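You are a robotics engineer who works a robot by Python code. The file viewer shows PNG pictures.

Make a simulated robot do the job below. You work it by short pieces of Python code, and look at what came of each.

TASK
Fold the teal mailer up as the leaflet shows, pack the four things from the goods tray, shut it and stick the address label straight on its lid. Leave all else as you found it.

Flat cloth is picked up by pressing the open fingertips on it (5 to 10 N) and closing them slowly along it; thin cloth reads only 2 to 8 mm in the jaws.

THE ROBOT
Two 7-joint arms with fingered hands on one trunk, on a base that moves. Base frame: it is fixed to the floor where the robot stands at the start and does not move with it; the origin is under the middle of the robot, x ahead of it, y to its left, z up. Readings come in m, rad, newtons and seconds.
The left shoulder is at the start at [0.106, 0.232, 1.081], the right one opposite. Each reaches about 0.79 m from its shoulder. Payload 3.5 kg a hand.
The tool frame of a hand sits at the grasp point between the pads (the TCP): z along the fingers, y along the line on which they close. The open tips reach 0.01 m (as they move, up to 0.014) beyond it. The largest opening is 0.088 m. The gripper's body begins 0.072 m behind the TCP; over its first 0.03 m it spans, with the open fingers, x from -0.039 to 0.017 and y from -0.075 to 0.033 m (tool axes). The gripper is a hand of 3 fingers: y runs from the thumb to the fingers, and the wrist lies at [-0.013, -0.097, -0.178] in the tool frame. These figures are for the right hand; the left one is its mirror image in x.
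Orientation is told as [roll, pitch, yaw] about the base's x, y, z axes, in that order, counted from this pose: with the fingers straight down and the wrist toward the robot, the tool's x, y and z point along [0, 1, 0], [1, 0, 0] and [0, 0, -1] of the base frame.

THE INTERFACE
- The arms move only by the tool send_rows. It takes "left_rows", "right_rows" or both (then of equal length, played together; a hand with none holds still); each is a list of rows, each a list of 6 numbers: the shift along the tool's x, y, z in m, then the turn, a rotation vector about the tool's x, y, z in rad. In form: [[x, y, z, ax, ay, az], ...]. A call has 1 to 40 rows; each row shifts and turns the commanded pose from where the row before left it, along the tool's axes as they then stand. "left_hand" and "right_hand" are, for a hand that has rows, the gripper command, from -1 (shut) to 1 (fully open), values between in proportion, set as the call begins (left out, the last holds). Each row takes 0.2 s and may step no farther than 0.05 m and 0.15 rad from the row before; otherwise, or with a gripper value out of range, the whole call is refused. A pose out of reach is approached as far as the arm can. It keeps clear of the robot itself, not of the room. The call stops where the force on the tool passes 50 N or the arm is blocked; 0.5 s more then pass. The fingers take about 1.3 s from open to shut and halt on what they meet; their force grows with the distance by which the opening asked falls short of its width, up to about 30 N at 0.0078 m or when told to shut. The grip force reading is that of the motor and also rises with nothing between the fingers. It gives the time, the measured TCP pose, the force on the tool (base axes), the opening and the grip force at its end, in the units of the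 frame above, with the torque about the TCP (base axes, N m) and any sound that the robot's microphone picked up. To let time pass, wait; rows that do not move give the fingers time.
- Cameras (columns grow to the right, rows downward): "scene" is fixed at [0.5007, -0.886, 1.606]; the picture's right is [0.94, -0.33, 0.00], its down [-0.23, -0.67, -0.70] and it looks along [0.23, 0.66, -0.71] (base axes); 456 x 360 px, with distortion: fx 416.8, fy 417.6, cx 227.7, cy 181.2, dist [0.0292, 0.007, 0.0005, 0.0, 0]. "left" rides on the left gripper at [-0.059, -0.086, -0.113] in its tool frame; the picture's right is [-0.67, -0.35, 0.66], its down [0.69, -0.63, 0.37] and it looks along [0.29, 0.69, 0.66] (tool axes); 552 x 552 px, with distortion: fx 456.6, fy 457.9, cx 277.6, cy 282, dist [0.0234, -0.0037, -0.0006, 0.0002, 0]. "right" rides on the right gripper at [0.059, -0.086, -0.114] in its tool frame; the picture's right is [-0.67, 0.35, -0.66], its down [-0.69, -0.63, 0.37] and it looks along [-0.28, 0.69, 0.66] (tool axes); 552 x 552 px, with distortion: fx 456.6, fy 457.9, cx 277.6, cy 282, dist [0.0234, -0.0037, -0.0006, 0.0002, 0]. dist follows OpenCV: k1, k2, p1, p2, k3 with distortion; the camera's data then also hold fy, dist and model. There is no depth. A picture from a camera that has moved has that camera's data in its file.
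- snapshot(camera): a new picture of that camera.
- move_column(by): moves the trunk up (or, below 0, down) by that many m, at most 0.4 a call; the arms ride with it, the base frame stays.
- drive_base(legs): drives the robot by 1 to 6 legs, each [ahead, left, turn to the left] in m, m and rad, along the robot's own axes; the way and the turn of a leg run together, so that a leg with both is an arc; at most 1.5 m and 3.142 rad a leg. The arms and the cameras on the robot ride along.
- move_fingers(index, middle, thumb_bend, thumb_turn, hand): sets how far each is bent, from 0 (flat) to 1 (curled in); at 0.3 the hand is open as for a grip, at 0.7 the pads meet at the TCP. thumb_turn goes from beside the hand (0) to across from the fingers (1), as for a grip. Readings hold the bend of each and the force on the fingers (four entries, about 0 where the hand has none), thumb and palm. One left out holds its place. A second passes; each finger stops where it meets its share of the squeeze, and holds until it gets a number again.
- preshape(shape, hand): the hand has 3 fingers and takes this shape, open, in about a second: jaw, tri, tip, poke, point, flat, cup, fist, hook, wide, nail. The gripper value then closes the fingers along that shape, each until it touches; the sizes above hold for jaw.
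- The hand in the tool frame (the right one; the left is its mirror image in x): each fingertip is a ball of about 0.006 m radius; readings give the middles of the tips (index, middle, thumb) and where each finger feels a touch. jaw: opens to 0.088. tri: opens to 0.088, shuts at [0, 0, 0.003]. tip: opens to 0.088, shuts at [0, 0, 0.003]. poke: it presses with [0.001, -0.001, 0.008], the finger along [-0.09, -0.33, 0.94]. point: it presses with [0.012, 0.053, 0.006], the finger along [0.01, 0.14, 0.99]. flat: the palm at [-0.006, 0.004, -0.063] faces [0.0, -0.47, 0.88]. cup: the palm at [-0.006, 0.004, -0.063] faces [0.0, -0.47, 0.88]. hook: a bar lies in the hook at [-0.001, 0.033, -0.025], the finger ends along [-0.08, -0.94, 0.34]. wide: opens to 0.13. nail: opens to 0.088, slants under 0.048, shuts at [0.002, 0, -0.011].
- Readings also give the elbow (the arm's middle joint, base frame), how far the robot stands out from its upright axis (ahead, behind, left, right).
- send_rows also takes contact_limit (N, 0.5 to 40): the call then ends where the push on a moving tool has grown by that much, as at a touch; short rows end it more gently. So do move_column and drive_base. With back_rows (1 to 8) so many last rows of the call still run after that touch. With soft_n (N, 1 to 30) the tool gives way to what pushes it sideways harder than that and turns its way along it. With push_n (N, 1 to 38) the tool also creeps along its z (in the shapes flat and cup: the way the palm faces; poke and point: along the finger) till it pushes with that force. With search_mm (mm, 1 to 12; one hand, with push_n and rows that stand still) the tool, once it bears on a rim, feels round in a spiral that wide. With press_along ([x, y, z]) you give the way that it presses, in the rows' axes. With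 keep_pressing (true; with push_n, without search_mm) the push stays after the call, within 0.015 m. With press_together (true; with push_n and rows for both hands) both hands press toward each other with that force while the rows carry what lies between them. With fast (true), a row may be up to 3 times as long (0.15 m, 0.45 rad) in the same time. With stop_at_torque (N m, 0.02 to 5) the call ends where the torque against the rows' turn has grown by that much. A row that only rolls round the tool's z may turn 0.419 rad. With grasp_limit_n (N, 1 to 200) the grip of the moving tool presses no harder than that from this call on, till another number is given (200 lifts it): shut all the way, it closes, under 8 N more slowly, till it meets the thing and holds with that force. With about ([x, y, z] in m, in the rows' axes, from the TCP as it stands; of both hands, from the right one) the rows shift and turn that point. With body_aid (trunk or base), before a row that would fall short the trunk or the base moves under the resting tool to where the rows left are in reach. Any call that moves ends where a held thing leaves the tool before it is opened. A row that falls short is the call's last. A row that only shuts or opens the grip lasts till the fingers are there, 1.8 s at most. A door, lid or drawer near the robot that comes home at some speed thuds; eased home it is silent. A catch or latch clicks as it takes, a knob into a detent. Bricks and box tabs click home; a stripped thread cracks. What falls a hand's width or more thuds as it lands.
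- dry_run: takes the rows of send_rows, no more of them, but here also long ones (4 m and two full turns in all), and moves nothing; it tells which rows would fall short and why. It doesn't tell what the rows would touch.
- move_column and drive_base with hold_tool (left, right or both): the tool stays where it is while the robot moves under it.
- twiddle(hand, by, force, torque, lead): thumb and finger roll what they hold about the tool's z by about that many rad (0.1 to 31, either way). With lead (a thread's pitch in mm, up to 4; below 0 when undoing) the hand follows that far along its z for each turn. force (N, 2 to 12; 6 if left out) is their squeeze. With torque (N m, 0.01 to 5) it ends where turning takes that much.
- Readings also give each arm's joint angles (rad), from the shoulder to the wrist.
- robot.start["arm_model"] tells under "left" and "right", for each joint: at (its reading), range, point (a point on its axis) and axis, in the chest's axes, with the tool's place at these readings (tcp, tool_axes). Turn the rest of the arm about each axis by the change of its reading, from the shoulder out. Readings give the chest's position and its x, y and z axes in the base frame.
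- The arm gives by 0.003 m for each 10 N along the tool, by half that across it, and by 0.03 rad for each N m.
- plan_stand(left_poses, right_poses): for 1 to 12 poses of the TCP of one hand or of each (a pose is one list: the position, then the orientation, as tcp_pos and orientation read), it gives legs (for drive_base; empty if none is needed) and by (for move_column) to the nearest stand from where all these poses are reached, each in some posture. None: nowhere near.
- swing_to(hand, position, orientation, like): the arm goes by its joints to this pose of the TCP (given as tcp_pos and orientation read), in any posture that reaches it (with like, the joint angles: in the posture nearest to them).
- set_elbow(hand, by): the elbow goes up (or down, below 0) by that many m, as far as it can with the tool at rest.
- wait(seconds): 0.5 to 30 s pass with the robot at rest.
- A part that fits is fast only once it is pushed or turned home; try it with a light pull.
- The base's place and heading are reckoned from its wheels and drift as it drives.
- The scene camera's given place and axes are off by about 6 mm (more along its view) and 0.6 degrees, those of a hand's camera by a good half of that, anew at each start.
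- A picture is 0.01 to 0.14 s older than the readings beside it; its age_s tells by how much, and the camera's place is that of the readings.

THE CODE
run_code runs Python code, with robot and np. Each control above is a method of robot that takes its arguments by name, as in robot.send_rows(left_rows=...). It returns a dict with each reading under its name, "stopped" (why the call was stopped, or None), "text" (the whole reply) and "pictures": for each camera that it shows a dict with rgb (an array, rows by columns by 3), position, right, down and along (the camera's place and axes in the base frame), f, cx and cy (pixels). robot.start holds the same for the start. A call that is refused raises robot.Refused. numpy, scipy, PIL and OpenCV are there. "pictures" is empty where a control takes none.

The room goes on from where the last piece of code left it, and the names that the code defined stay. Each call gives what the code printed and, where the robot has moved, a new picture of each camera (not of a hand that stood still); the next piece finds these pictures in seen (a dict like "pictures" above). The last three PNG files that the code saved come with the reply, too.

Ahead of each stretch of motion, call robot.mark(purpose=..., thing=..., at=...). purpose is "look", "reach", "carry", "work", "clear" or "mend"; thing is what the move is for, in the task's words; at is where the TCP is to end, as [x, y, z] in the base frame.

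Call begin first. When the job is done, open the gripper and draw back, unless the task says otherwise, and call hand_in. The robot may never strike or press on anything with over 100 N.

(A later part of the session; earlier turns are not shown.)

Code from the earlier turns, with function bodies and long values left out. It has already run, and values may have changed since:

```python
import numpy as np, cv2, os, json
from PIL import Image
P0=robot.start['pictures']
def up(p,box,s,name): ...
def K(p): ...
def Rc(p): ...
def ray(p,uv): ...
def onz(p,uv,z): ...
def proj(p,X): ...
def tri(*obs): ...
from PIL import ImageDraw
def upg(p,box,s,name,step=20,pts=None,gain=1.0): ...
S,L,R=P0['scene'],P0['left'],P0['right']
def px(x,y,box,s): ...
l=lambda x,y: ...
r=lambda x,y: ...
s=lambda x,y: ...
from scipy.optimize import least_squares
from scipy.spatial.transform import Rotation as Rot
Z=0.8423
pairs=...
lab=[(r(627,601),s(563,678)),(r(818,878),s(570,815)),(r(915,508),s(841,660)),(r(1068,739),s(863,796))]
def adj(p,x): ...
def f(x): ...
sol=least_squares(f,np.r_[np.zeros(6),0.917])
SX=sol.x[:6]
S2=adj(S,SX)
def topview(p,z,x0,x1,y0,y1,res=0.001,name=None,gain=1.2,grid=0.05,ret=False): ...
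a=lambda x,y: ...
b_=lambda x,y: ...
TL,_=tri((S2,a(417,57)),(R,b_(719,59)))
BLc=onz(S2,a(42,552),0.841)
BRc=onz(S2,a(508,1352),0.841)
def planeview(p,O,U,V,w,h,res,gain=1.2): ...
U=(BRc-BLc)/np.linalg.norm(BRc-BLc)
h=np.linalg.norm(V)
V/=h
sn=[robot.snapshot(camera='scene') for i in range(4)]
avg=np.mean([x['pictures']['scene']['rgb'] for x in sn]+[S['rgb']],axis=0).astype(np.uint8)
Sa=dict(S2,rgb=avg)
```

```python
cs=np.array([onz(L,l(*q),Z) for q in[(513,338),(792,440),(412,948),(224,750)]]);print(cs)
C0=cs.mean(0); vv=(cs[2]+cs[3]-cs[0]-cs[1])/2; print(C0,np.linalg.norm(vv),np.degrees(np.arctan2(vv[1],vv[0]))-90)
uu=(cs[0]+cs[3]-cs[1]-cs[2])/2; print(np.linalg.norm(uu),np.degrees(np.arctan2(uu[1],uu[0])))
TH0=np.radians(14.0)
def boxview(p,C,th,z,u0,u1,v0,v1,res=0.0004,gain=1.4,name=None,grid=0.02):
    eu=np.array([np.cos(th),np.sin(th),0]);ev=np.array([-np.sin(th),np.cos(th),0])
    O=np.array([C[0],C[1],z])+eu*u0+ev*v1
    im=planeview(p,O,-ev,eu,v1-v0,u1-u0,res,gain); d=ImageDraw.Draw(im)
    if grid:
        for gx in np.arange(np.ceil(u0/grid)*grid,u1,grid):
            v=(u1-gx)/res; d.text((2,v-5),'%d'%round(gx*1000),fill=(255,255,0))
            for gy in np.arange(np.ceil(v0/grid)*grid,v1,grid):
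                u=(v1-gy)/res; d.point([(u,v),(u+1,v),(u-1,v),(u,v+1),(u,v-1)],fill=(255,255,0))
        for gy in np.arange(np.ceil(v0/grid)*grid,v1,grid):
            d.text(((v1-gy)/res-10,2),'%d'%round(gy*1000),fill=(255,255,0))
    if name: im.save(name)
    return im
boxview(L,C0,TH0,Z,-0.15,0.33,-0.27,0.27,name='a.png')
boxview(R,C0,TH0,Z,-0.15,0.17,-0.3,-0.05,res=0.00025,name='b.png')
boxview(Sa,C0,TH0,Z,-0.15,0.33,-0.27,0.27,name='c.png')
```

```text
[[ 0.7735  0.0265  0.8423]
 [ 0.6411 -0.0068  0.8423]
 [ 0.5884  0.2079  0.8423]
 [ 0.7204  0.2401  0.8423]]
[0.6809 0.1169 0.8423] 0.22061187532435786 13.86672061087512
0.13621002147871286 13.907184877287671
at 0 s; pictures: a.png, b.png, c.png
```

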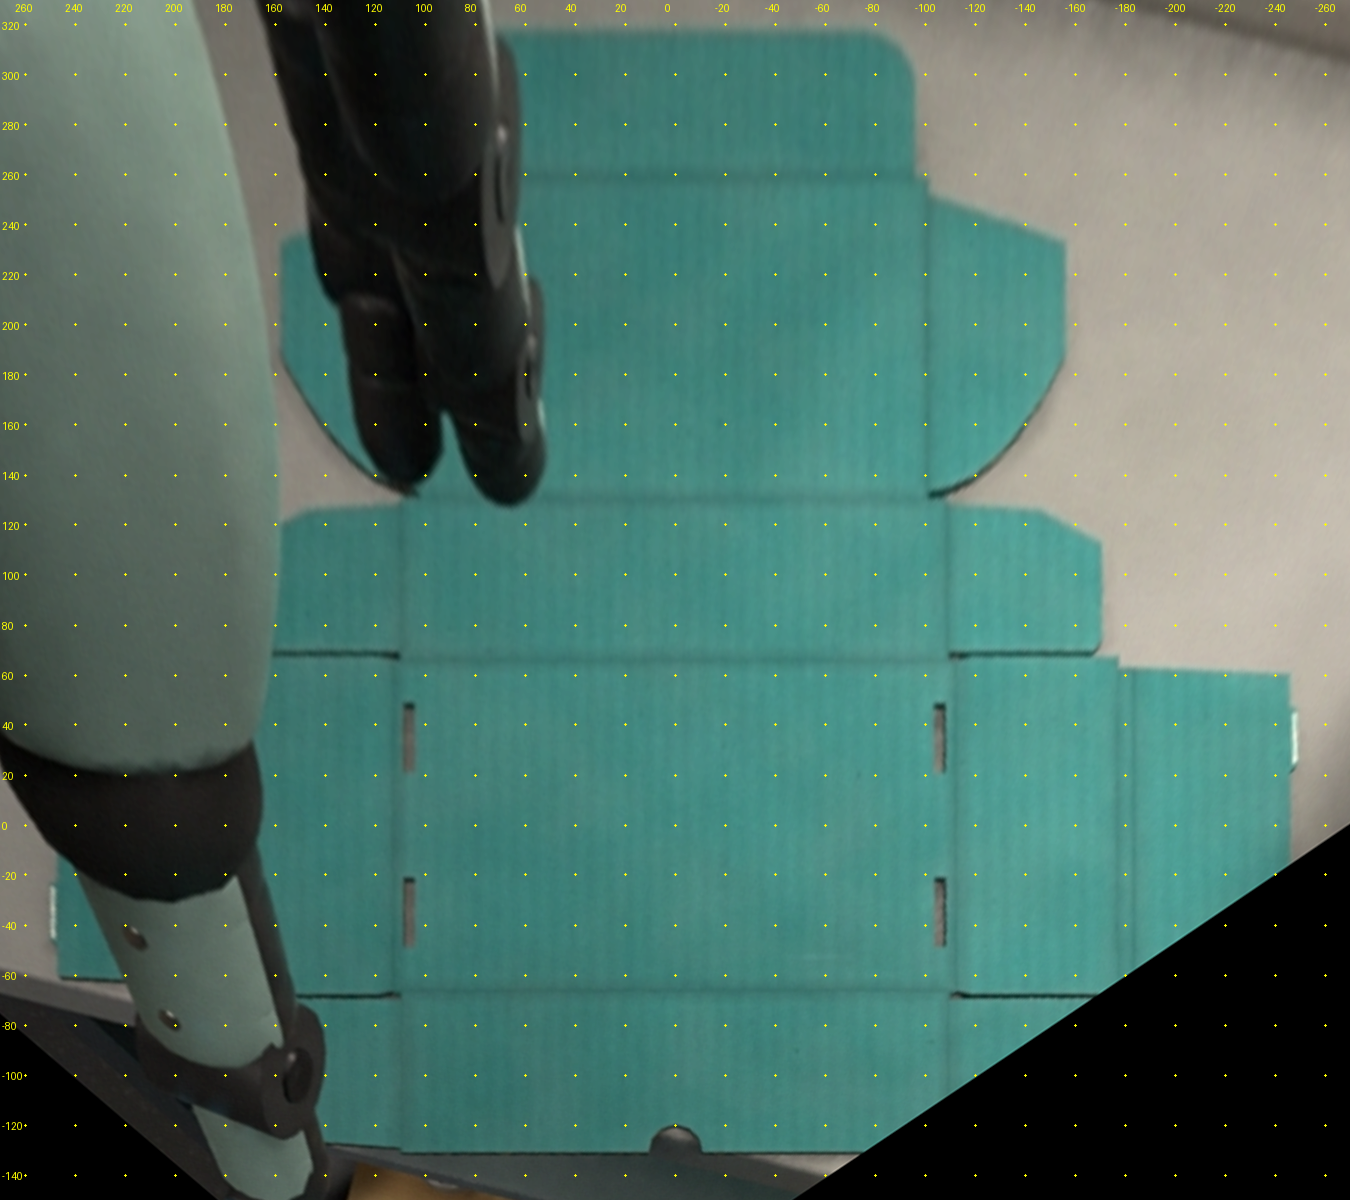

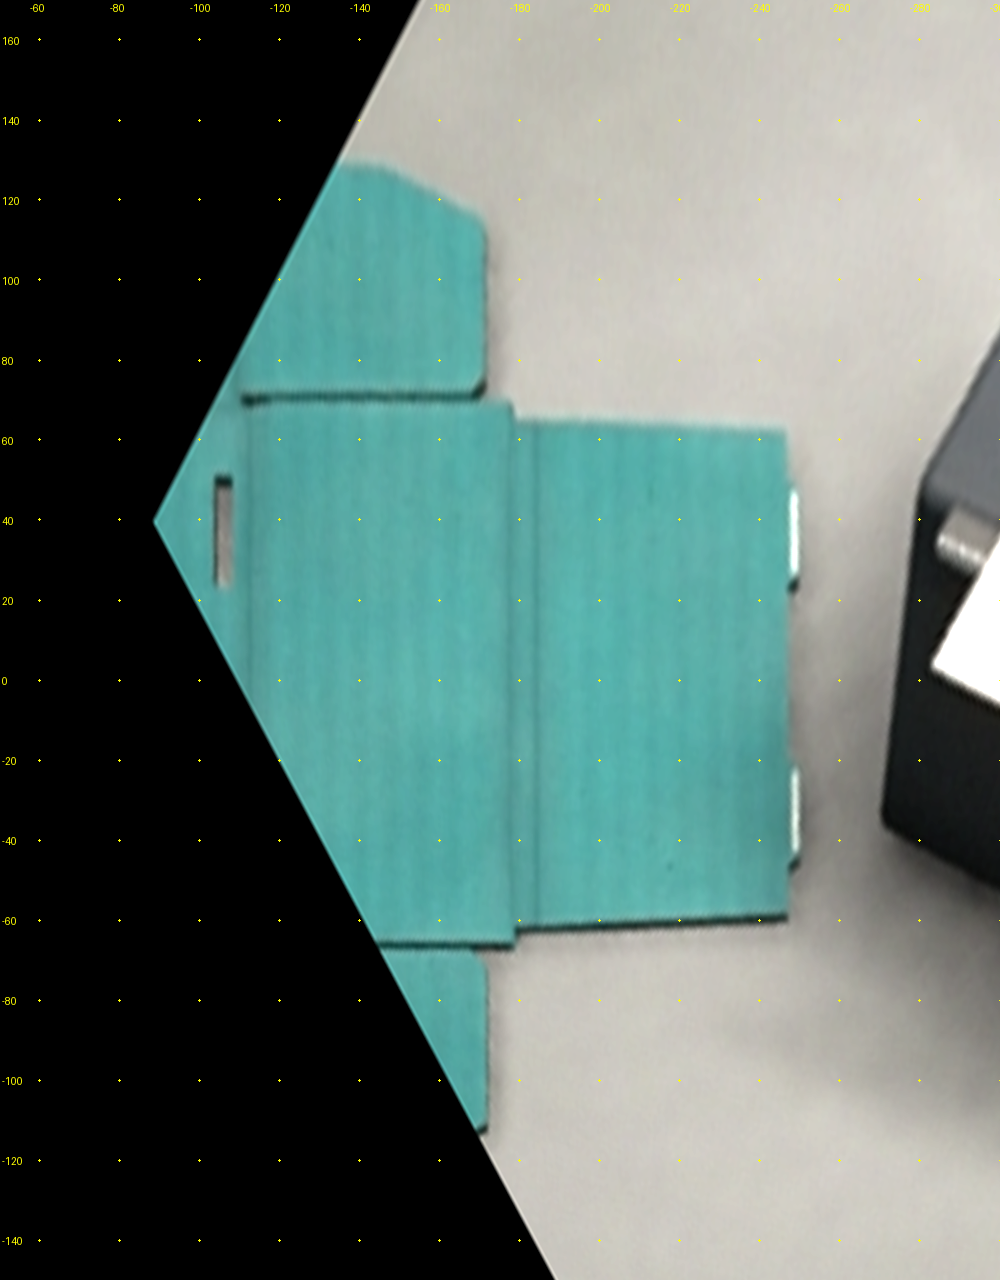

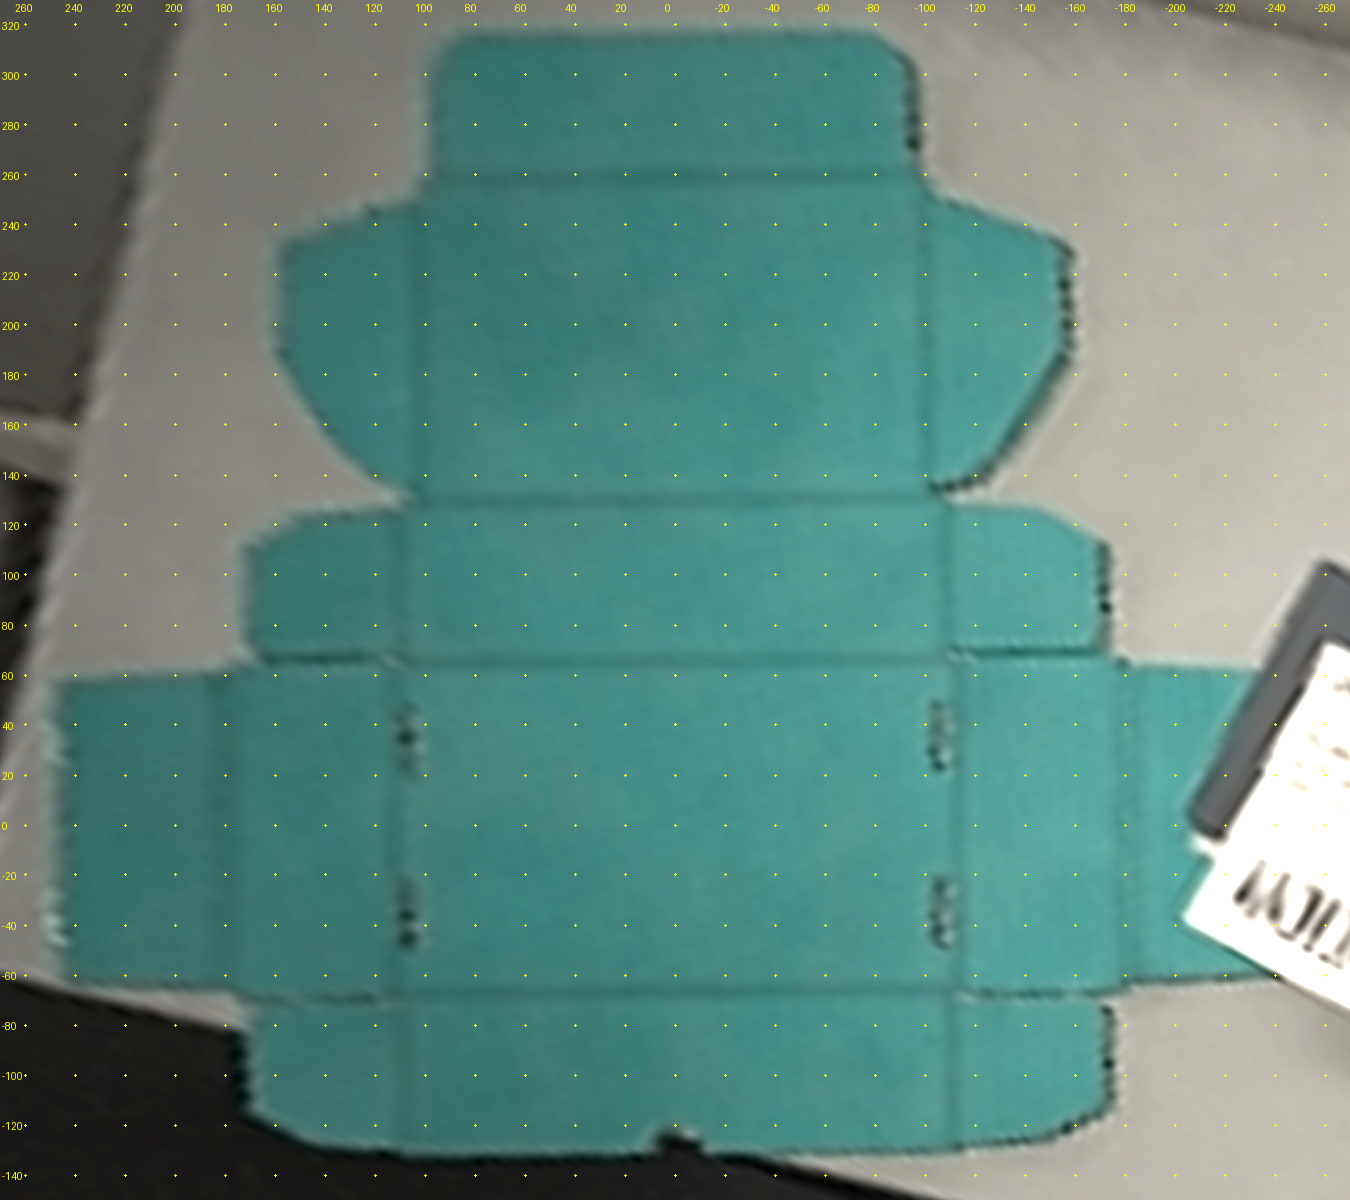

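```python
upg(Sa,(0,0,130,180),7,'a.png',gain=1.6)
upg(R,(150,380,350,552),5,'b.png',gain=2.2)
upg(R,(190,210,440,520),4,'c.png',gain=1.2)
print('skirting',onz(S2,[(100,82),(160,74),(60,90)],0.0))
print('base',onz(S2,[(82,330),(75,295),(60,272),(80,355)],0.2),onz(S2,[(82,330),(75,295),(60,272),(80,355)],0.3))
```

```text
skirting [[0.5215 1.86   0.    ]
 [0.9484 1.8349 0.    ]
 [0.2494 1.8403 0.    ]]
base [[ 0.2582 -0.0911  0.2   ]
 [ 0.2464  0.056   0.2   ]
 [ 0.2001  0.1771  0.2   ]
 [ 0.2442 -0.1775  0.2   ]] [[ 0.2756 -0.148   0.3   ]
 [ 0.2646 -0.0113  0.3   ]
 [ 0.2216  0.1012  0.3   ]
 [ 0.2626 -0.2282  0.3   ]]
at 0 s; pictures: a.png, b.png, c.png
```

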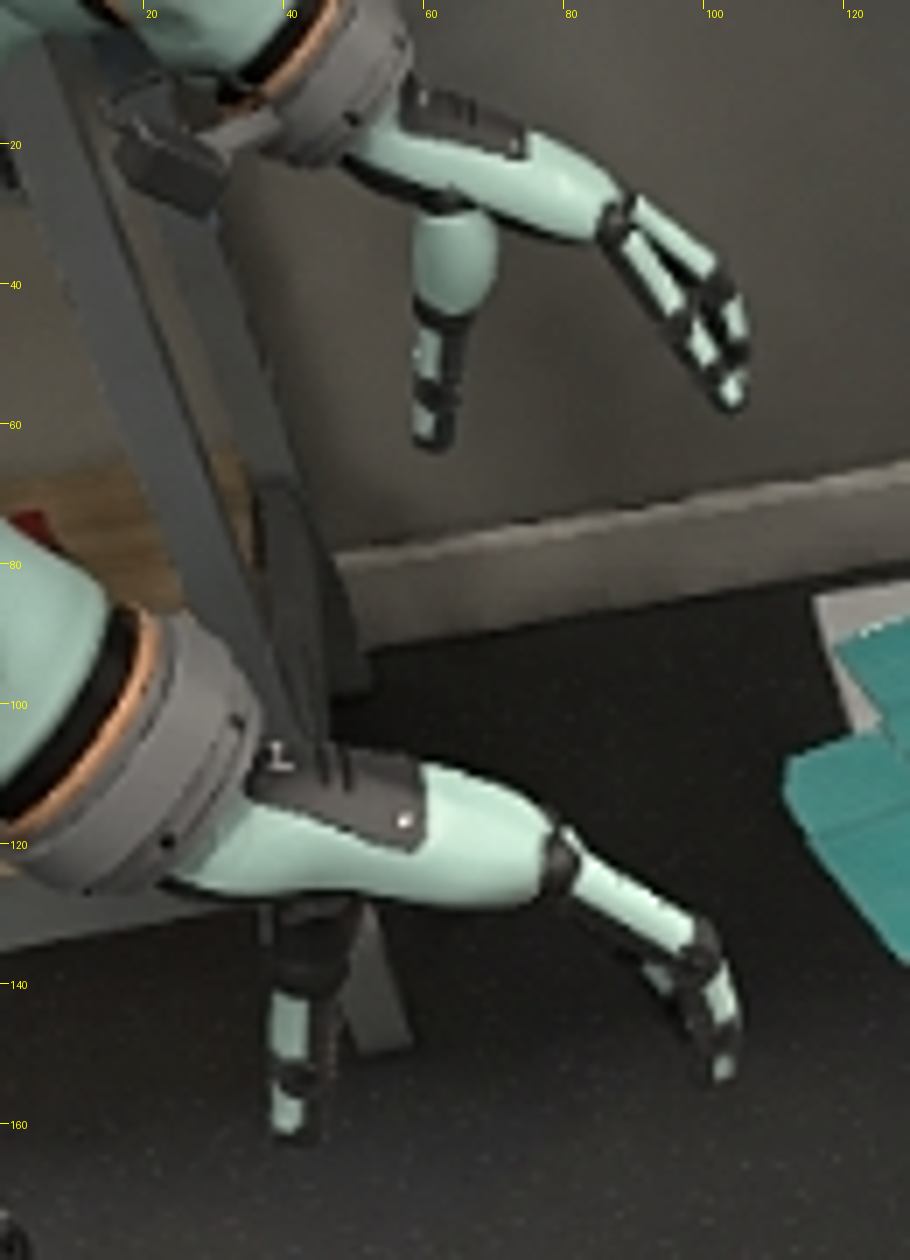

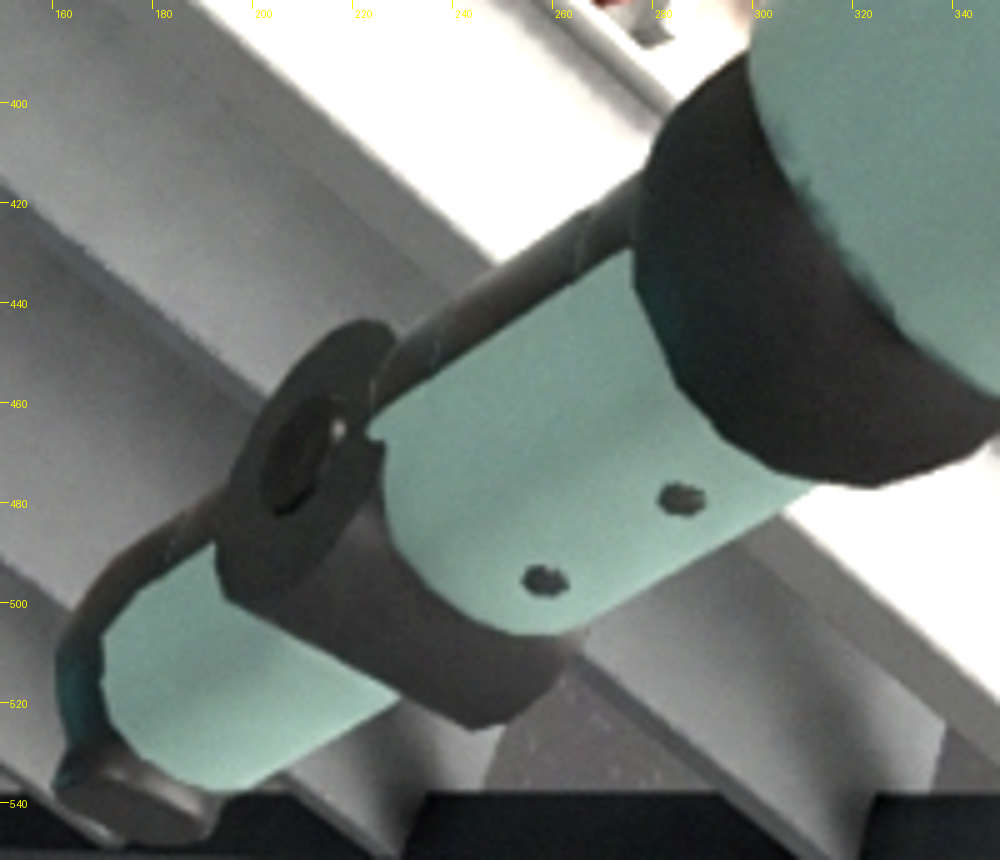

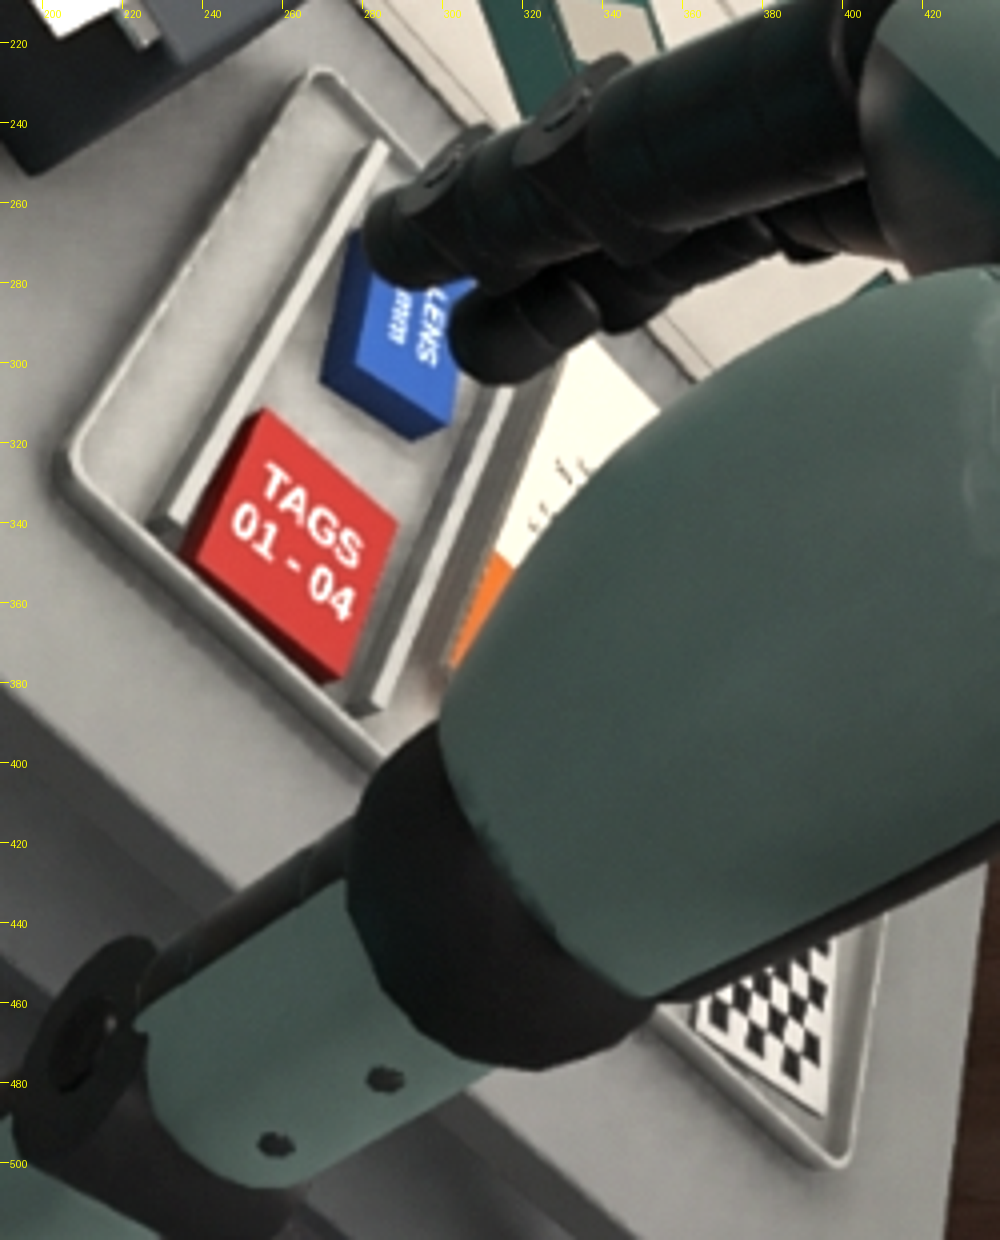

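```python
R0=np.array([[0,1,0],[1,0,0],[0,0,-1.]]).T  # columns: tool x,y,z in base
def ori2R(o): return Rot.from_euler('xyz',o).as_matrix()@R0
def R2ori(Rm): return Rot.from_matrix(Rm@R0.T).as_euler('xyz')
st=robot.start
def pose(h,d=None):
    d=d or st
    return np.array(d[h+'_tcp_pos']),ori2R(d[h+'_orientation'])
def onplane(p,uv,P,n):
    d=ray(p,uv);o=np.array(p['position']); return o+d*((P-o)@n)/(d@n)
pr,Rr=pose('right')
a7=lambda x,y:px(x,y,(0,0),7)
for nm,q,xx in [('thumbtip',(290,1120),0),('thumbIP',(292,1080),0),('thumb mcp',(295,985),0),('thumbbase',(315,910),0),('mid mcp',(560,860),-0.016),('mid pip',(700,955),-0.012),('mid dip',(722,1035),-0.01),('mid tip',(724,1068),-0.009),('palm back',(470,770),-0.01),('palm back2',(260,750),-0.01),('palm front',(470,905),-0.035),('flange top',(170,620),-0.013),('flange bottom',(70,890),-0.03),('flange r',(255,720),-0.013)]:
    X=onplane(S2,a7(*q),pr+Rr[:,0]*xx,Rr[:,0]); print(nm,Rr.T@(X-pr))
pl,Rl=pose('left')
for nm,q,xx in [('thumbtip',(433,435),0),('thumbIP',(430,390),0),('thumb mcp',(440,320),0),('thumbbase',(455,215),0),('ind mcp',(615,220),-0.012),('ind pip',(685,325),-0.008),('ind dip',(715,375),-0.006),('ind tip',(733,398),-0.005),('cam1',(115,160),-0.059),('cam2',(205,215),-0.059),('cam3',(230,160),-0.059),('cam4',(140,115),-0.059)]:
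    X=onplane(S2,a7(*q),pl+Rl[:,0]*xx,Rl[:,0]); print(nm,Rl.T@(X-pl))
AM=robot.start['arm_model']
def chest(d=None):
    d=d or st
    return np.array(d['chest position']),np.array(d['chest axes']).T
def fk(h,q,ch=None,full=False):
    m=AM[h]; Rm=np.eye(3); t=np.zeros(3); pts=[];axs=[]
    for i in range(7):
        a=np.array(m['axis'][i]);a=a/np.linalg.norm(a);p=np.array(m['point'][i])
        pts.append(Rm@p+t);axs.append(Rm@a)
        Ri=Rot.from_rotvec(a*(q[i]-m['at'][i])).as_matrix()
        t=Rm@(p-Ri@p)+t; Rm=Rm@Ri
    P=Rm@np.array(m['tcp'])+t; T=Rm@np.array(m['tool_axes']).T
    cp,cR=ch or chest()
    if full: return cR@P+cp,cR@T,np.array(pts)@cR.T+cp,np.array(axs)@cR.T
    return cR@P+cp,cR@T
print(fk('left',st['left_joint angles'],full=True))
```

```text
thumbtip [ 0.     -0.0503  0.0031]
thumbIP [ 0.     -0.0464 -0.0091]
thumb mcp [ 0.     -0.0376 -0.0372]
thumbbase [ 0.     -0.0272 -0.0576]
mid mcp [-0.016   0.0307 -0.0703]
mid pip [-0.012   0.0561 -0.0323]
mid dip [-0.01    0.0563 -0.0046]
mid tip [-0.009   0.0547  0.0069]
palm back [-0.01    0.0169 -0.095 ]
palm back2 [-0.01   -0.0246 -0.1093]
palm front [-0.035   0.0103 -0.0757]
flange top [-0.013  -0.0318 -0.146 ]
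flange bottom [-0.03   -0.0684 -0.0949]
flange r [-0.013  -0.0229 -0.1188]
thumbtip [ 0.     -0.0522  0.0046]
thumbIP [-0.     -0.0489 -0.0117]
thumb mcp [ 0.     -0.0393 -0.0356]
thumbbase [ 0.     -0.0254 -0.0703]
ind mcp [-0.012   0.024  -0.0672]
ind pip [-0.008   0.0385 -0.026 ]
ind dip [-0.006   0.0448 -0.0055]
ind tip [-0.005   0.0491  0.0044]
cam1 [-0.059  -0.1114 -0.1247]
cam2 [-0.059  -0.0926 -0.1055]
cam3 [-0.059  -0.0807 -0.1209]
cam4 [-0.059  -0.1006 -0.1367]
(array([0.4818, 0.1169, 1.0954]), array([[-0.0005,  1.0001,  0.0024],
       [ 1.    ,  0.0005,  0.0011],
       [ 0.0012,  0.0024, -1.    ]]), array([[0.0829, 0.1727, 1.0574],
       [0.1068, 0.2316, 1.0798],
       [0.1693, 0.2889, 1.111 ],
       [0.3291, 0.4007, 1.1962],
       [0.3633, 0.3179, 1.2306],
       [0.3845, 0.1293, 1.273 ],
       [0.4178, 0.1294, 1.2291]]), array([[-0.0715, -0.9553, -0.2868],
       [-0.226 , -0.2645,  0.9375],
       [-0.6914, -0.6345, -0.3456],
       [ 0.5345, -0.1274, -0.8355],
       [-0.1093,  0.9699, -0.2176],
       [-0.9151,  0.3981, -0.065 ],
       [-0.6038, -0.0012,  0.7972]]))
at 0 s; pictures: none, as the robot has not moved
```

```python
ZT=0.840
BOX=dict(C=np.array([C0[0],C0[1],ZT]),th=np.radians(13.9))
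def Rz(a): return Rot.from_euler('z',a).as_matrix()
def B(u,v,w): return BOX['C']+Rz(BOX['th'])@np.array([u,v,w])/1000.
def toB(X): return (np.array(X)-BOX['C'])@Rz(BOX['th'])*1000
def RB(yaw=0,pitch=0,roll=0):
    "yaw rel. to box (deg); pitch>0: fingers swing toward tool +y (wrist lower); roll about tool y"
    return Rz(BOX['th']+np.radians(yaw))@Rot.from_euler('y',-np.radians(pitch)).as_matrix()@Rot.from_euler('x',np.radians(roll)).as_matrix()@R0
def ik(h,P,Rm,q0,ch=None,it=60):
    rg=np.array(AM[h]['range']); q=np.array(q0,float)
    for i in range(it):
        p,T,pts,axs=fk(h,q,ch,True)
        e=np.r_[P-p,0.2*Rot.from_matrix(Rm@T.T).as_rotvec()]
        if np.linalg.norm(e)<2e-4: break
        J=np.r_[np.cross(axs,p-pts).T,0.2*axs.T]
        n=np.linalg.norm(e)
        if n>0.05: e=e*0.05/n
        w=np.ones(7); m=np.minimum(q-rg[:,0],rg[:,1]-q); w[m<0.15]=0.15
        dq=w*(J.T@np.linalg.solve((J*w)@J.T+1e-4*np.eye(6),e))
        q=np.clip(q+dq,rg[:,0]+.02,rg[:,1]-.02)
    p,T,pts,axs=fk(h,q,ch,True)
    return q,np.linalg.norm(P-p),np.linalg.norm(Rot.from_matrix(Rm@T.T).as_rotvec()),pts[3]
keys=[('right','hold',B(10,-20,10),RB(80)),('right','holdfront',B(-40,-40,10),RB(80)),('right','sidetip',B(-30,-235,10),RB(80,15)),('right','sidefront',B(-50,-200,10),RB(0,15)),
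('left','front',B(-115,80,5),RB(0,20)),('left','front2',B(-115,80,5),RB(-30,20)),('left','lidside',B(270,80,10),RB(-90,20)),('left','lidfar',B(300,50,10),RB(0,-10)),('left','sidetip',B(0,230,10),RB(-90,15)),('left','hold',B(0,30,10),RB(-90)),
('right','card',np.array([0.68,-0.62,0.85]),RB(-14)),('right','label',np.array([0.665,-0.2,0.915]),RB(-28,70))]
cp,cR=chest()
for dx,dy,dz in [(0.2,0.1,0),(0.2,0.1,0.1),(0.2,0.1,0.2),(0.23,0.12,0.1)]:
    print('stand',dx,dy,dz)
    for h,nm,P,Rm in keys:
        q,e1,e2,el=ik(h,P,Rm,st[h+'_joint angles'],(cp+[dx,dy,dz],cR),150)
        print('  ',h,nm,np.round(q,2),round(e1,3),round(e2,2),np.round(el,2))
```

```text
stand 0.2 0.1 0
   right hold [ 1.18  0.54 -0.66  1.67  1.92 -1.71 -0.01] 0.0 0.0 [ 0.56 -0.22  0.93]
   right holdfront [ 1.09  0.68 -0.66  1.91  1.94 -1.69  0.07] 0.0 0.0 [ 0.54 -0.26  0.92]
   right sidetip [ 0.85  1.03 -0.4   1.59  2.49 -1.68 -0.64] 0.0 0.0 [ 0.47 -0.36  0.95]
   right sidefront [ 0.78  1.25 -0.68  2.43  0.89 -1.42  1.54] 0.0 0.0 [ 0.43 -0.4   0.98]
   left front [ 2.83 -0.03 -2.19  2.49  1.57 -1.36  2.98] 0.019 0.68 [0.45 0.14 1.27]
   left front2 [ 1.49  0.82 -1.67  2.49  1.05 -2.45  2.82] 0.089 0.27 [0.58 0.46 1.02]
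   left lidside [ 1.62  0.45 -0.73  0.05  2.54 -1.62 -1.14] 0.015 0.04 [0.61 0.35 1.04]
   left lidfar [ 1.76  0.29 -1.19  0.21  1.58 -1.3   0.95] 0.003 0.02 [0.61 0.28 1.06]
   left sidetip [ 0.43  1.47 -0.31  2.08  2.38 -0.99 -0.7 ] 0.0 0.0 [0.36 0.63 1.02]
   left hold [ 1.15  0.83 -0.78  1.97  1.76 -1.44  0.29] 0.0 0.0 [0.54 0.49 0.96]
   right card [ 0.92  1.64 -1.14  0.71  2.84 -1.05 -0.68] 0.0 0.0 [ 0.39 -0.43  1.08]
   right label [ 0.54  1.36 -1.03  2.48 -0.38 -1.99  2.48] 0.0 0.0 [ 0.38 -0.42  0.98]
stand 0.2 0.1 0.1
   right hold [ 1.04  0.5  -0.75  1.57  1.75 -1.51 -0.25] 0.0 0.0 [ 0.53 -0.22  0.99]
   right holdfront [ 0.94  0.64 -0.76  1.81  1.74 -1.49 -0.17] 0.0 0.0 [ 0.51 -0.26  0.98]
   right sidetip [ 0.77  0.94 -0.5   1.46  2.38 -1.56 -0.89] 0.0 0.0 [ 0.46 -0.35  1.01]
   right sidefront [ 0.62  1.12 -0.83  2.27  0.5  -1.22  1.5 ] 0.0 0.0 [ 0.41 -0.39  1.03]
   left front [ 2.28 -0.07 -2.29  2.31  1.57 -1.84  2.98] 0.027 0.88 [0.55 0.16 1.25]
   left front2 [ 1.18  0.76 -1.8   2.49  0.47 -2.15  2.54] 0.0 0.0 [0.54 0.47 1.03]
   left lidside [ 1.53  0.17 -0.88  0.05  2.84 -1.8  -1.37] 0.203 0.52 [0.59 0.27 1.09]
   left lidfar [ 1.62  0.25 -1.36  0.2   1.59 -1.05  0.93] 0.012 0.05 [0.6  0.29 1.1 ]
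   left sidetip [ 0.5   1.38 -0.65  1.95  2.32 -0.8  -0.99] 0.0 0.0 [0.37 0.62 1.09]
   left hold [ 1.03  0.79 -0.93  1.86  1.55 -1.19  0.1 ] 0.0 0.0 [0.52 0.49 1.02]
   right card [ 0.8   1.39 -1.01  0.46  2.84 -1.02 -0.86] 0.0 0.0 [ 0.42 -0.41  1.11]
   right label [ 0.45  1.16 -1.13  2.17 -0.62 -1.94  2.61] 0.0 0.0 [ 0.36 -0.4   1.02]
stand 0.2 0.1 0.2
   right hold [ 0.96  0.43 -0.86  1.34  1.65 -1.28 -0.54] 0.0 0.0 [ 0.52 -0.2   1.06]
   right holdfront [ 0.85  0.57 -0.88  1.59  1.61 -1.25 -0.45] 0.0 0.0 [ 0.49 -0.25  1.05]
   right sidetip [ 0.75  0.8  -0.6   1.18  2.33 -1.48 -1.18] 0.0 0.0 [ 0.46 -0.32  1.08]
   right sidefront [ 0.52  0.97 -0.94  2.01  0.16 -0.98  1.5 ] 0.0 0.0 [ 0.39 -0.36  1.08]
   left front [ 0.82  0.46 -1.63  2.04  0.66 -2.59  2.98] 0.0 0.0 [0.47 0.42 1.02]
   left front2 [ 1.03  0.69 -1.89  2.18  0.14 -1.87  2.5 ] 0.0 0.0 [0.51 0.47 1.08]
   left lidside [ 1.34  0.3  -0.87  0.19  2.81 -1.52 -1.6 ] 0.148 0.36 [0.58 0.33 1.14]
   left lidfar [ 1.73  0.01  2.55  0.25  2.84 -0.82  0.87] 0.207 1.08 [0.59 0.26 1.2 ]
   left sidetip [ 0.57  1.22 -0.91  1.71  2.4  -0.69 -1.33] 0.0 0.0 [0.39 0.6  1.15]
   left hold [ 0.98  0.73 -1.12  1.65  1.43 -0.9  -0.11] 0.0 0.0 [0.51 0.48 1.09]
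   right card [ 0.81  1.09 -0.9   0.19  2.84 -1.02 -1.11] 0.051 0.09 [ 0.45 -0.37  1.14]
   right label [ 0.38  0.93 -1.15  1.79 -0.81 -1.87  2.77] 0.0 0.0 [ 0.35 -0.36  1.06]
stand 0.23 0.12 0.1
   right hold [ 0.98  0.59 -0.77  1.73  1.74 -1.49 -0.19] 0.0 0.0 [ 0.55 -0.23  0.98]
   right holdfront [ 0.87  0.73 -0.77  1.95  1.72 -1.46 -0.14] 0.0 0.0 [ 0.52 -0.27  0.98]
   right sidetip [ 0.69  1.06 -0.52  1.57  2.43 -1.47 -0.96] 0.0 0.0 [ 0.46 -0.36  1.03]
   right sidefront [ 0.51  1.21 -0.79  2.36  0.44 -1.18  1.53] 0.0 0.0 [ 0.41 -0.38  1.04]
   left front [ 2.73 -0.38 -2.2   2.27  1.61 -1.3   2.98] 0.029 0.81 [0.46 0.09 1.29]
   left front2 [ 1.26  0.59 -1.91  2.49  0.71 -2.47  2.86] 0.001 0.0 [0.59 0.44 1.02]
   left lidside [ 1.4   0.43 -0.72  0.2   2.49 -1.44 -1.26] 0.003 0.01 [0.62 0.38 1.07]
   left lidfar [ 1.55  0.31 -1.11  0.46  1.31 -1.24  1.15] 0.0 0.0 [0.63 0.33 1.1 ]
   left sidetip [ 0.51  1.45 -0.74  2.09  2.24 -0.64 -0.98] 0.0 0.0 [0.4  0.65 1.11]
   left hold [ 1.03  0.77 -0.97  1.96  1.45 -1.2   0.24] 0.0 0.0 [0.55 0.51 1.01]
   right card [ 0.74  1.37 -0.88  0.35  2.84 -1.13 -0.91] 0.0 0.0 [ 0.44 -0.39  1.1 ]
   right label [ 0.49  1.27 -1.3   2.23 -0.54 -2.13  2.79] 0.0 0.0 [ 0.4  -0.39  1.05]
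at 0 s; pictures: none, as the robot has not moved
```

```python
keys=[('right','hold',B(10,-20,10),RB(80)),('right','hold60',B(10,-10,10),RB(60)),('right','holdfront',B(-40,-40,10),RB(80)),('right','sidetip',B(-30,-235,10),RB(80,10)),('right','sidefront',B(-50,-200,10),RB(0,15)),
('left','front',B(-115,70,0),RB(0,20)),('left','front2',B(-115,70,0),RB(-25,20)),('left','front3',B(-10,70,40),RB(-25,10)),('left','notch',B(135,90,10),RB(-90,10)),('left','lidside',B(270,80,10),RB(-70,10)),('left','sidetip',B(0,230,10),RB(-90,15)),('left','hold',B(0,30,10),RB(-90))]
for dx,dy,dz in [(0.13,0.08,0.12),(0.16,0.05,0.15)]:
    print('stand',dx,dy,dz)
    for h,nm,P,Rm in keys:
        q,e1,e2,el=ik(h,P,Rm,st[h+'_joint angles'],(cp+[dx,dy,dz],cR),150)
        print('  ',h,nm,np.round(q,2),round(e1,3),round(e2,2),np.round(el,2))
from scipy.spatial.transform import Slerp
from scipy.interpolate import PchipInterpolator
LOG=[]
def upd(r,show=True):
    global st
    if 'left_tcp_pos' in r: st=r
    LOG.append({k:v for k,v in r.items() if k!='pictures'})
    if show: brief(r)
    return r
def brief(r=None):
    r=r or st
    print('t',r.get('t'),'stopped:',r.get('stopped'))
    for h in('left','right'):
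        if h+'_tcp_pos' in r:
            print(' ',h,'B',np.round(toB(r[h+'_tcp_pos']),1),'ori',np.round(np.degrees(r[h+'_orientation']),1),'F',np.round(np.array(r[h+'_force'])@Rz(BOX['th']),2),'op',r[h+'_opening'],'ff',r[h+'_finger forces'],'elb',r[h+'_elbow'])
    known=('t:','left_','right_','trunk travel','robot x','stands out','chest ')
    ex=[x for x in r['text'].split('\n') if not x.startswith(known)]
    if ex: print('  >>',' | '.join(ex))
def torows(P,Rm,path):
    rows=[]
    for p,T in path:
        rows.append([float(x) for x in np.r_[Rm.T@(p-P),Rot.from_matrix(Rm.T@T).as_rotvec()]]); P,Rm=p,T
    return rows
def spline(wps,n=None,v=0.03,w=0.12,ease=True):
    "smooth path through poses; v, w: largest step a row"
    Ps=np.array([p for p,_ in wps]); Rs=Rot.from_matrix([T for _,T in wps])
    d=np.maximum(np.linalg.norm(np.diff(Ps,axis=0),axis=1)/v,(Rs[:-1].inv()*Rs[1:]).magnitude()/w)+1e-6
    s_=np.r_[0,np.cumsum(d)]
    f=PchipInterpolator(s_,Ps) if len(Ps)>2 else (lambda t:Ps[0]+np.outer(t/s_[-1],Ps[1]-Ps[0]))
    n=n or max(1,int(np.ceil(s_[-1]*(1.3 if ease else 1))))
    t=np.arange(1,n+1)/n
    if ease: t=t-0.25*np.sin(2*np.pi*t)/(2*np.pi)
    t=np.clip(t*s_[-1],0,s_[-1])
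    return list(zip(f(t),Slerp(s_,Rs)(t).as_matrix()))
def rows_for(left=None,right=None):
    kw={}
    n=max(len(left or []),len(right or []))
    for h,pa in(('left',left),('right',right)):
        if pa:
            r=torows(*pose(h),pa); kw[h+'_rows']=r+[[0.]*6]*(n-len(r))
    return kw
def dry(left=None,right=None):
    r=robot.dry_run(**rows_for(left,right)); print(r['text']); return r
def go(left=None,right=None,show=True,**k):
    return upd(robot.send_rows(**rows_for(left,right),**k),show)
def via(h,*wps,**k): return spline([pose(h)]+list(wps),**k)
def mark(purpose,thing,at): robot.mark(purpose=purpose,thing=thing,at=[float(x) for x in at])
def tips(h,d=None):
    d=d or st; P,Rm=pose(h,d); return toB(P+np.array(d[h+'_fingertips'])@Rm.T)
def ikpath(h,path,ch=None,q0=None,step=1):
    q=np.array(st[h+'_joint angles'] if q0 is None else q0)
    for i,(p,T) in enumerate(path):
        q,e1,e2,el=ik(h,p,T,q,ch)
        if i%step==0 or i==len(path)-1: print(i,np.round(q,2),round(e1,3),round(e2,2),np.round(el,2))
    return q
```

```text
stand 0.13 0.08 0.12
   right hold [ 1.18  0.33 -0.71  1.1   1.77 -1.49 -0.52] 0.0 0.0 [ 0.49 -0.17  1.02]
   right hold60 [ 1.13  0.39 -0.79  1.31  1.5  -1.28 -0.09] 0.0 0.0 [ 0.48 -0.2   1.01]
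   right holdfront [ 1.05  0.48 -0.74  1.42  1.76 -1.49 -0.39] 0.0 0.0 [ 0.47 -0.23  1.01]
   right sidetip [ 0.99  0.72 -0.53  1.07  2.25 -1.68 -0.92] 0.0 0.0 [ 0.45 -0.3   1.03]
   right sidefront [ 0.75  0.95 -0.85  1.98  0.53 -1.12  1.35] 0.0 0.0 [ 0.38 -0.37  1.02]
   left front [ 1.09  0.59 -1.53  2.17  0.97 -2.59  2.98] 0.0 0.0 [0.46 0.41 1.01]
   left front2 [ 1.14  0.82 -1.63  2.29  0.38 -1.83  2.35] 0.0 0.0 [0.46 0.47 1.05]
   left front3 [ 1.15  0.93 -1.22  2.08  0.75 -1.45  1.8 ] 0.0 0.0 [0.46 0.49 1.08]
   left notch [ 1.2   0.59 -0.66  0.74  2.14 -1.35 -0.93] 0.0 0.0 [0.49 0.41 1.06]
   left lidside [ 2.6   1.54  0.6   0.05  0.16  0.23 -1.89] 1.147 2.6 [0.29 0.56 1.36]
   left sidetip [ 0.63  1.17 -0.61  1.6   2.36 -1.07 -0.99] 0.0 0.0 [0.34 0.57 1.06]
   left hold [ 1.07  0.71 -0.88  1.53  1.69 -1.19 -0.2 ] 0.0 0.0 [0.46 0.45 1.04]
stand 0.16 0.05 0.15
   right hold [ 1.13  0.28 -0.79  1.15  1.68 -1.38 -0.49] 0.0 0.0 [ 0.51 -0.2   1.04]
   right hold60 [ 1.1   0.35 -0.89  1.33  1.39 -1.18 -0.03] 0.0 0.0 [ 0.5  -0.21  1.03]
   right holdfront [ 1.01  0.44 -0.83  1.46  1.66 -1.38 -0.36] 0.0 0.0 [ 0.49 -0.25  1.02]
   right sidetip [ 0.9   0.71 -0.58  1.22  2.16 -1.54 -0.91] 0.0 0.0 [ 0.46 -0.34  1.04]
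   right sidefront [ 0.74  0.89 -0.98  2.01  0.39 -1.19  1.5 ] 0.0 0.0 [ 0.41 -0.38  1.04]
   left front [ 0.99  0.65 -1.61  2.21  0.8  -2.54  2.98] 0.0 0.0 [0.47 0.41 1.02]
   left front2 [ 1.01  0.89 -1.7   2.3   0.2  -1.79  2.36] 0.0 0.0 [0.46 0.47 1.07]
   left front3 [ 1.04  1.01 -1.26  2.15  0.6  -1.4   1.83] 0.0 0.0 [0.46 0.49 1.1 ]
   left notch [ 1.07  0.68 -0.69  0.89  2.17 -1.29 -0.96] 0.0 0.0 [0.5  0.41 1.07]
   left lidside [ 1.65  0.27  2.55  0.38 -1.11 -1.23  2.98] 0.044 2.07 [0.56 0.29 1.15]
   left sidetip [ 0.53  1.23 -0.64  1.6   2.46 -1.01 -1.19] 0.0 0.0 [0.35 0.56 1.1 ]
   left hold [ 0.97  0.81 -0.92  1.63  1.66 -1.08 -0.25] 0.0 0.0 [0.47 0.45 1.06]
at 0 s; pictures: none, as the robot has not moved
```

```python
mark('reach','teal mailer',[0.645,0.186,1.21])
upd(robot.drive_base(legs=[[0.16,0.07,0.0]]))
upd(robot.move_column(by=0.11))
r_=upd(robot.preshape(shape='nail',hand='left'))
print(r_['text'])
```

```text
t 2.1 stopped: None
  left B [-20.2  82.7 254.7] ori [0.2 0.1 0.4] F [-0.7   0.07 -0.6 ] op 0.0877 ff [0.1, 0.0, 0.0, 0.1, 0.1, 0.0] elb [0.4843, 0.4767, 1.1966]
  right B [-162.2 -273.1  270.8] ori [0.  0.1 0.3] F [-0.1 -0.8  0.2] op 0.0876 ff [0.0, 0.0, 0.0, 0.0, 0.0, 0.0] elb [0.3731, -0.4318, 1.1628]
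t 4.1 stopped: None
  left B [-18.9  82.1 363.1] ori [0.2 0.1 0.4] F [-0.75 -0.12  0.2 ] op 0.0877 ff [0.0, 0.0, 0.0, 0.0, 0.0, 0.1] elb [0.4303, 0.4658, 1.3468]
  right B [-161.6 -273.8  379.6] ori [-0.1  0.1  0.3] F [-0.12  0.75 -0.1 ] op 0.0876 ff [0.1, 0.0, 0.0, 0.0, 0.0, 0.0] elb [0.3402, -0.4226, 1.2943]
t 5.0 stopped: None
  left B [-19.7  82.  364.4] ori [0.2 0.  0.4] F [ 0.05 -0.63 -1.1 ] op 0.086 ff [0.1, 0.0, 0.0, 0.0, 0.0, 0.1] elb [0.4296, 0.4703, 1.3473]
  right B [-162.4 -273.8  380.4] ori [0.  0.2 0.3] F [ 0.36 -0.19  0.  ] op 0.0876 ff [0.0, 0.0, 0.0, 0.0, 0.0, 0.0] elb [0.3402, -0.4226, 1.2943]
t: 5.0
left_tcp_pos: [0.642, 0.1918, 1.2044]
left_orientation: [0.003, 0.0, 0.007]
left_force: [0.2, -0.6, -1.1]
left_ft_torque: [-0.04, 0.02, 0.0]
left_opening: 0.086
left_grip_force: 0.1
left_shape: nail
left_bend: [0.31, 0.9, 0.3, 0.97]
left_finger forces: [0.1, 0.0, 0.0, 0.0, 0.0, 0.1]
left_fingertips: [[-0.0008, 0.048, 0.0017], [0.0088, -0.003, -0.034], [0.0002, -0.05, 0.0016]]
left_joint angles: [2.044, 1.126, -1.349, 1.929, 2.021, -1.744, 1.815]
left_elbow: [0.4296, 0.4703, 1.3473]
right_tcp_pos: [0.589, -0.1879, 1.2204]
right_orientation: [0.0, 0.004, 0.005]
right_force: [0.4, -0.1, 0.0]
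right_ft_torque: [-0.02, 0.03, -0.01]
right_opening: 0.0876
right_grip_force: 0.0
right_shape: jaw
right_bend: [0.3, 0.3, 0.3, 0.97]
right_finger forces: [0.0, 0.0, 0.0, 0.0, 0.0, 0.0]
right_fingertips: [[0.0045, 0.0489, 0.0025], [-0.0096, 0.0502, 0.0025], [0.0005, -0.0497, 0.0009]]
right_joint angles: [1.642, 1.576, -0.857, 2.121, 2.185, -1.878, 1.58]
right_elbow: [0.3402, -0.4226, 1.2943]
trunk travel left (down, up): [-0.26, 0.195]
robot x, y, heading: [0.1569, 0.0711, 0.012]
stands out: [0.54, 0.261, 0.455, 0.561]
chest position: [0.1631, 0.0708, 1.1826]
chest axes: [[0.9944, 0.0061, -0.1051], [-0.0061, 1.0, 0.0006], [0.1051, 0.0001, 0.9945]]
at 5 s; pictures: scene, right, left
```

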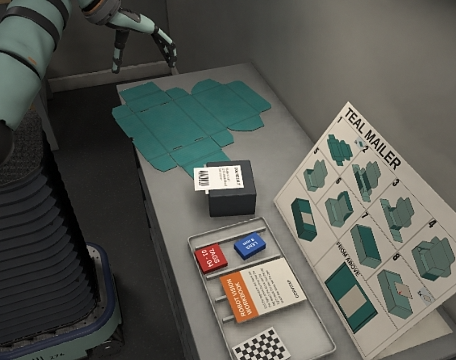

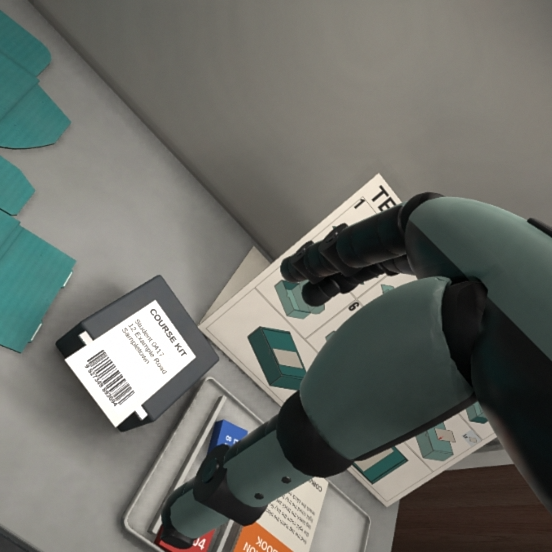

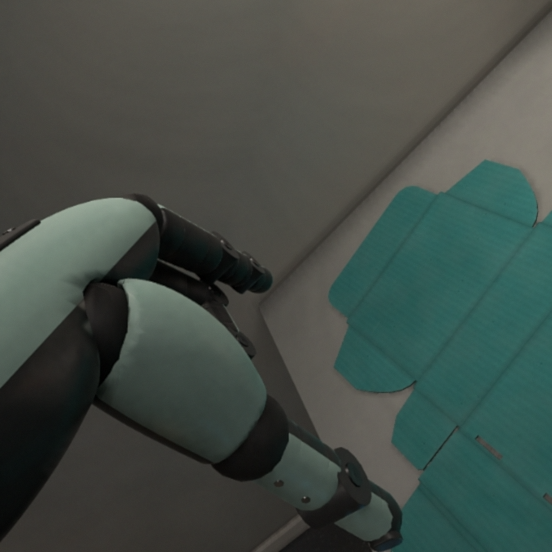

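```python
HT=1.3  # mid-plane height of the card
def Tm(ax,pt,ang):
    Rm=Rot.from_rotvec(np.array(ax,float)*np.radians(ang)).as_matrix(); M=np.eye(4); M[:3,:3]=Rm; pt=np.array(pt,float); M[:3,3]=pt-Rm@pt; return M
ANG=dict(front=0,back=0,lid=0,tuck=0,eFL=0,eFR=0,eBL=0,eBR=0,dL=0,dR=0,sL=0,sR=0,r1L=0,r2L=0,r1R=0,r2R=0)
def panels(A=None,wtop=2.3):
    A=dict(ANG,**(A or {})); out={}; hz=HT
    def put(n,M,pts):
        q=np.c_[np.array(pts,float),np.full(len(pts),wtop),np.ones(len(pts))]; out[n]=(q@M.T)[:,:3]
    I=np.eye(4)
    put('base',I,[(-66.5,-112.5),(-66.5,112.5),(66.5,112.5),(66.5,-112.5)])
    MF=Tm((0,1,0),(-66.5,0,hz),A['front']); MB=Tm((0,-1,0),(66.5,0,hz),A['back'])
    ML=MB@Tm((0,-1,0),(131,0,hz),A['lid']); MT=ML@Tm((0,-1,0),(258,0,hz),A['tuck'])
    put('front',MF,[(-66.5,-109.5),(-131,-109.5),(-131,-10),(-124,-8),(-121,0),(-124,8),(-131,10),(-131,109.5),(-66.5,109.5)])
    put('back',MB,[(66.5,-109.5),(131,-109.5),(131,109.5),(66.5,109.5)])
    put('lid',ML,[(131,-101.5),(258,-101.5),(258,101.5),(131,101.5)])
    put('tuck',MT,[(258,-96),(300,-96),(312,-91),(317,-80),(317,80),(312,91),(300,96),(258,96)])
    for sg,n in((1,'L'),(-1,'R')):
        ear=[(69,109.5),(69,167),(73,171),(113,171),(126.5,146),(128,109.5)]
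        put('eF'+n,MF@Tm((sg,0,0),(0,sg*109.5,hz),A['eF'+n]),[(-u,sg*v) for u,v in ear])
        put('eB'+n,MB@Tm((sg,0,0),(0,sg*109.5,hz),A['eB'+n]),[(u,sg*v) for u,v in ear])
        put('d'+n,ML@Tm((sg,0,0),(0,sg*101.5,hz),A['d'+n]),[(u,sg*v) for u,v in[(133,101.5),(135,112),(142,124),(160,140),(187,157),(233,157),(252,101.5)]])
        MS=Tm((sg,0,0),(0,sg*112.5,hz),A['s'+n]); M1=MS@Tm((sg,0,0),(0,sg*177,hz),A['r1'+n]); M2=M1@Tm((sg,0,0),(0,sg*184,hz),A['r2'+n])
        put('s'+n,MS,[(u,sg*v) for u,v in[(-67.5,112.5),(-67.5,177),(67.5,177),(67.5,112.5)]])
        put('r'+n,M1,[(u,sg*v) for u,v in[(-63,177),(-63,184),(63,184),(63,177)]])
        put('i'+n,M2,[(u,sg*v) for u,v in[(-63,184),(-60.5,246),(-46,246),(-45,249),(-24,249),(-23,246),(23,246),(24,249),(45,249),(46,246),(60.5,246),(63,184)]])
        for k,us in enumerate((1,-1)): put('slot%s%d'%(n,k),I,[(us*21.5,sg*104),(us*48,sg*104),(us*48,sg*108.5),(us*21.5,sg*108.5)])
    return out
def Bs(q): return BOX['C']+(np.atleast_2d(q)/1000.)@Rz(BOX['th']).T
def cam(n,pics=None):
    p=(pics or seen)[n]
    return adj(p,SX) if n=='scene' else p
def overlay(p,name,A=None,s=2,box=None,gain=1.4,only=None,pts=None,step=20):
    H,W=p['rgb'].shape[:2]; box=box or (0,0,W,H)
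    upg(p,box,s,name,step=step,gain=gain,pts=pts); im=Image.open(name); d=ImageDraw.Draw(im)
    for n,q in panels(A).items():
        if only is not None and n not in only: continue
        q=np.vstack([q,q[:1]])
        for a0,a1 in zip(q[:-1],q[1:]):
            X=Bs(np.linspace(a0,a1,8)); c=(X-np.array(p['position']))@Rc(p).T
            ok=(c[:,2]>0.01)&(np.hypot(c[:,0],c[:,1])<1.1*c[:,2])
            if ok.sum()<2: continue
            uv=(proj(p,X[ok])-np.array(box[:2])+.5)*s
            d.line([tuple(x) for x in uv],fill=(255,60,60),width=1)
    im.save(name)
overlay(cam('left'),'a.png',box=(300,130,552,552),s=3)
overlay(cam('right'),'b.png',box=(0,0,250,450),s=3)
```

```text
at 5 s; pictures: a.png, b.png
```

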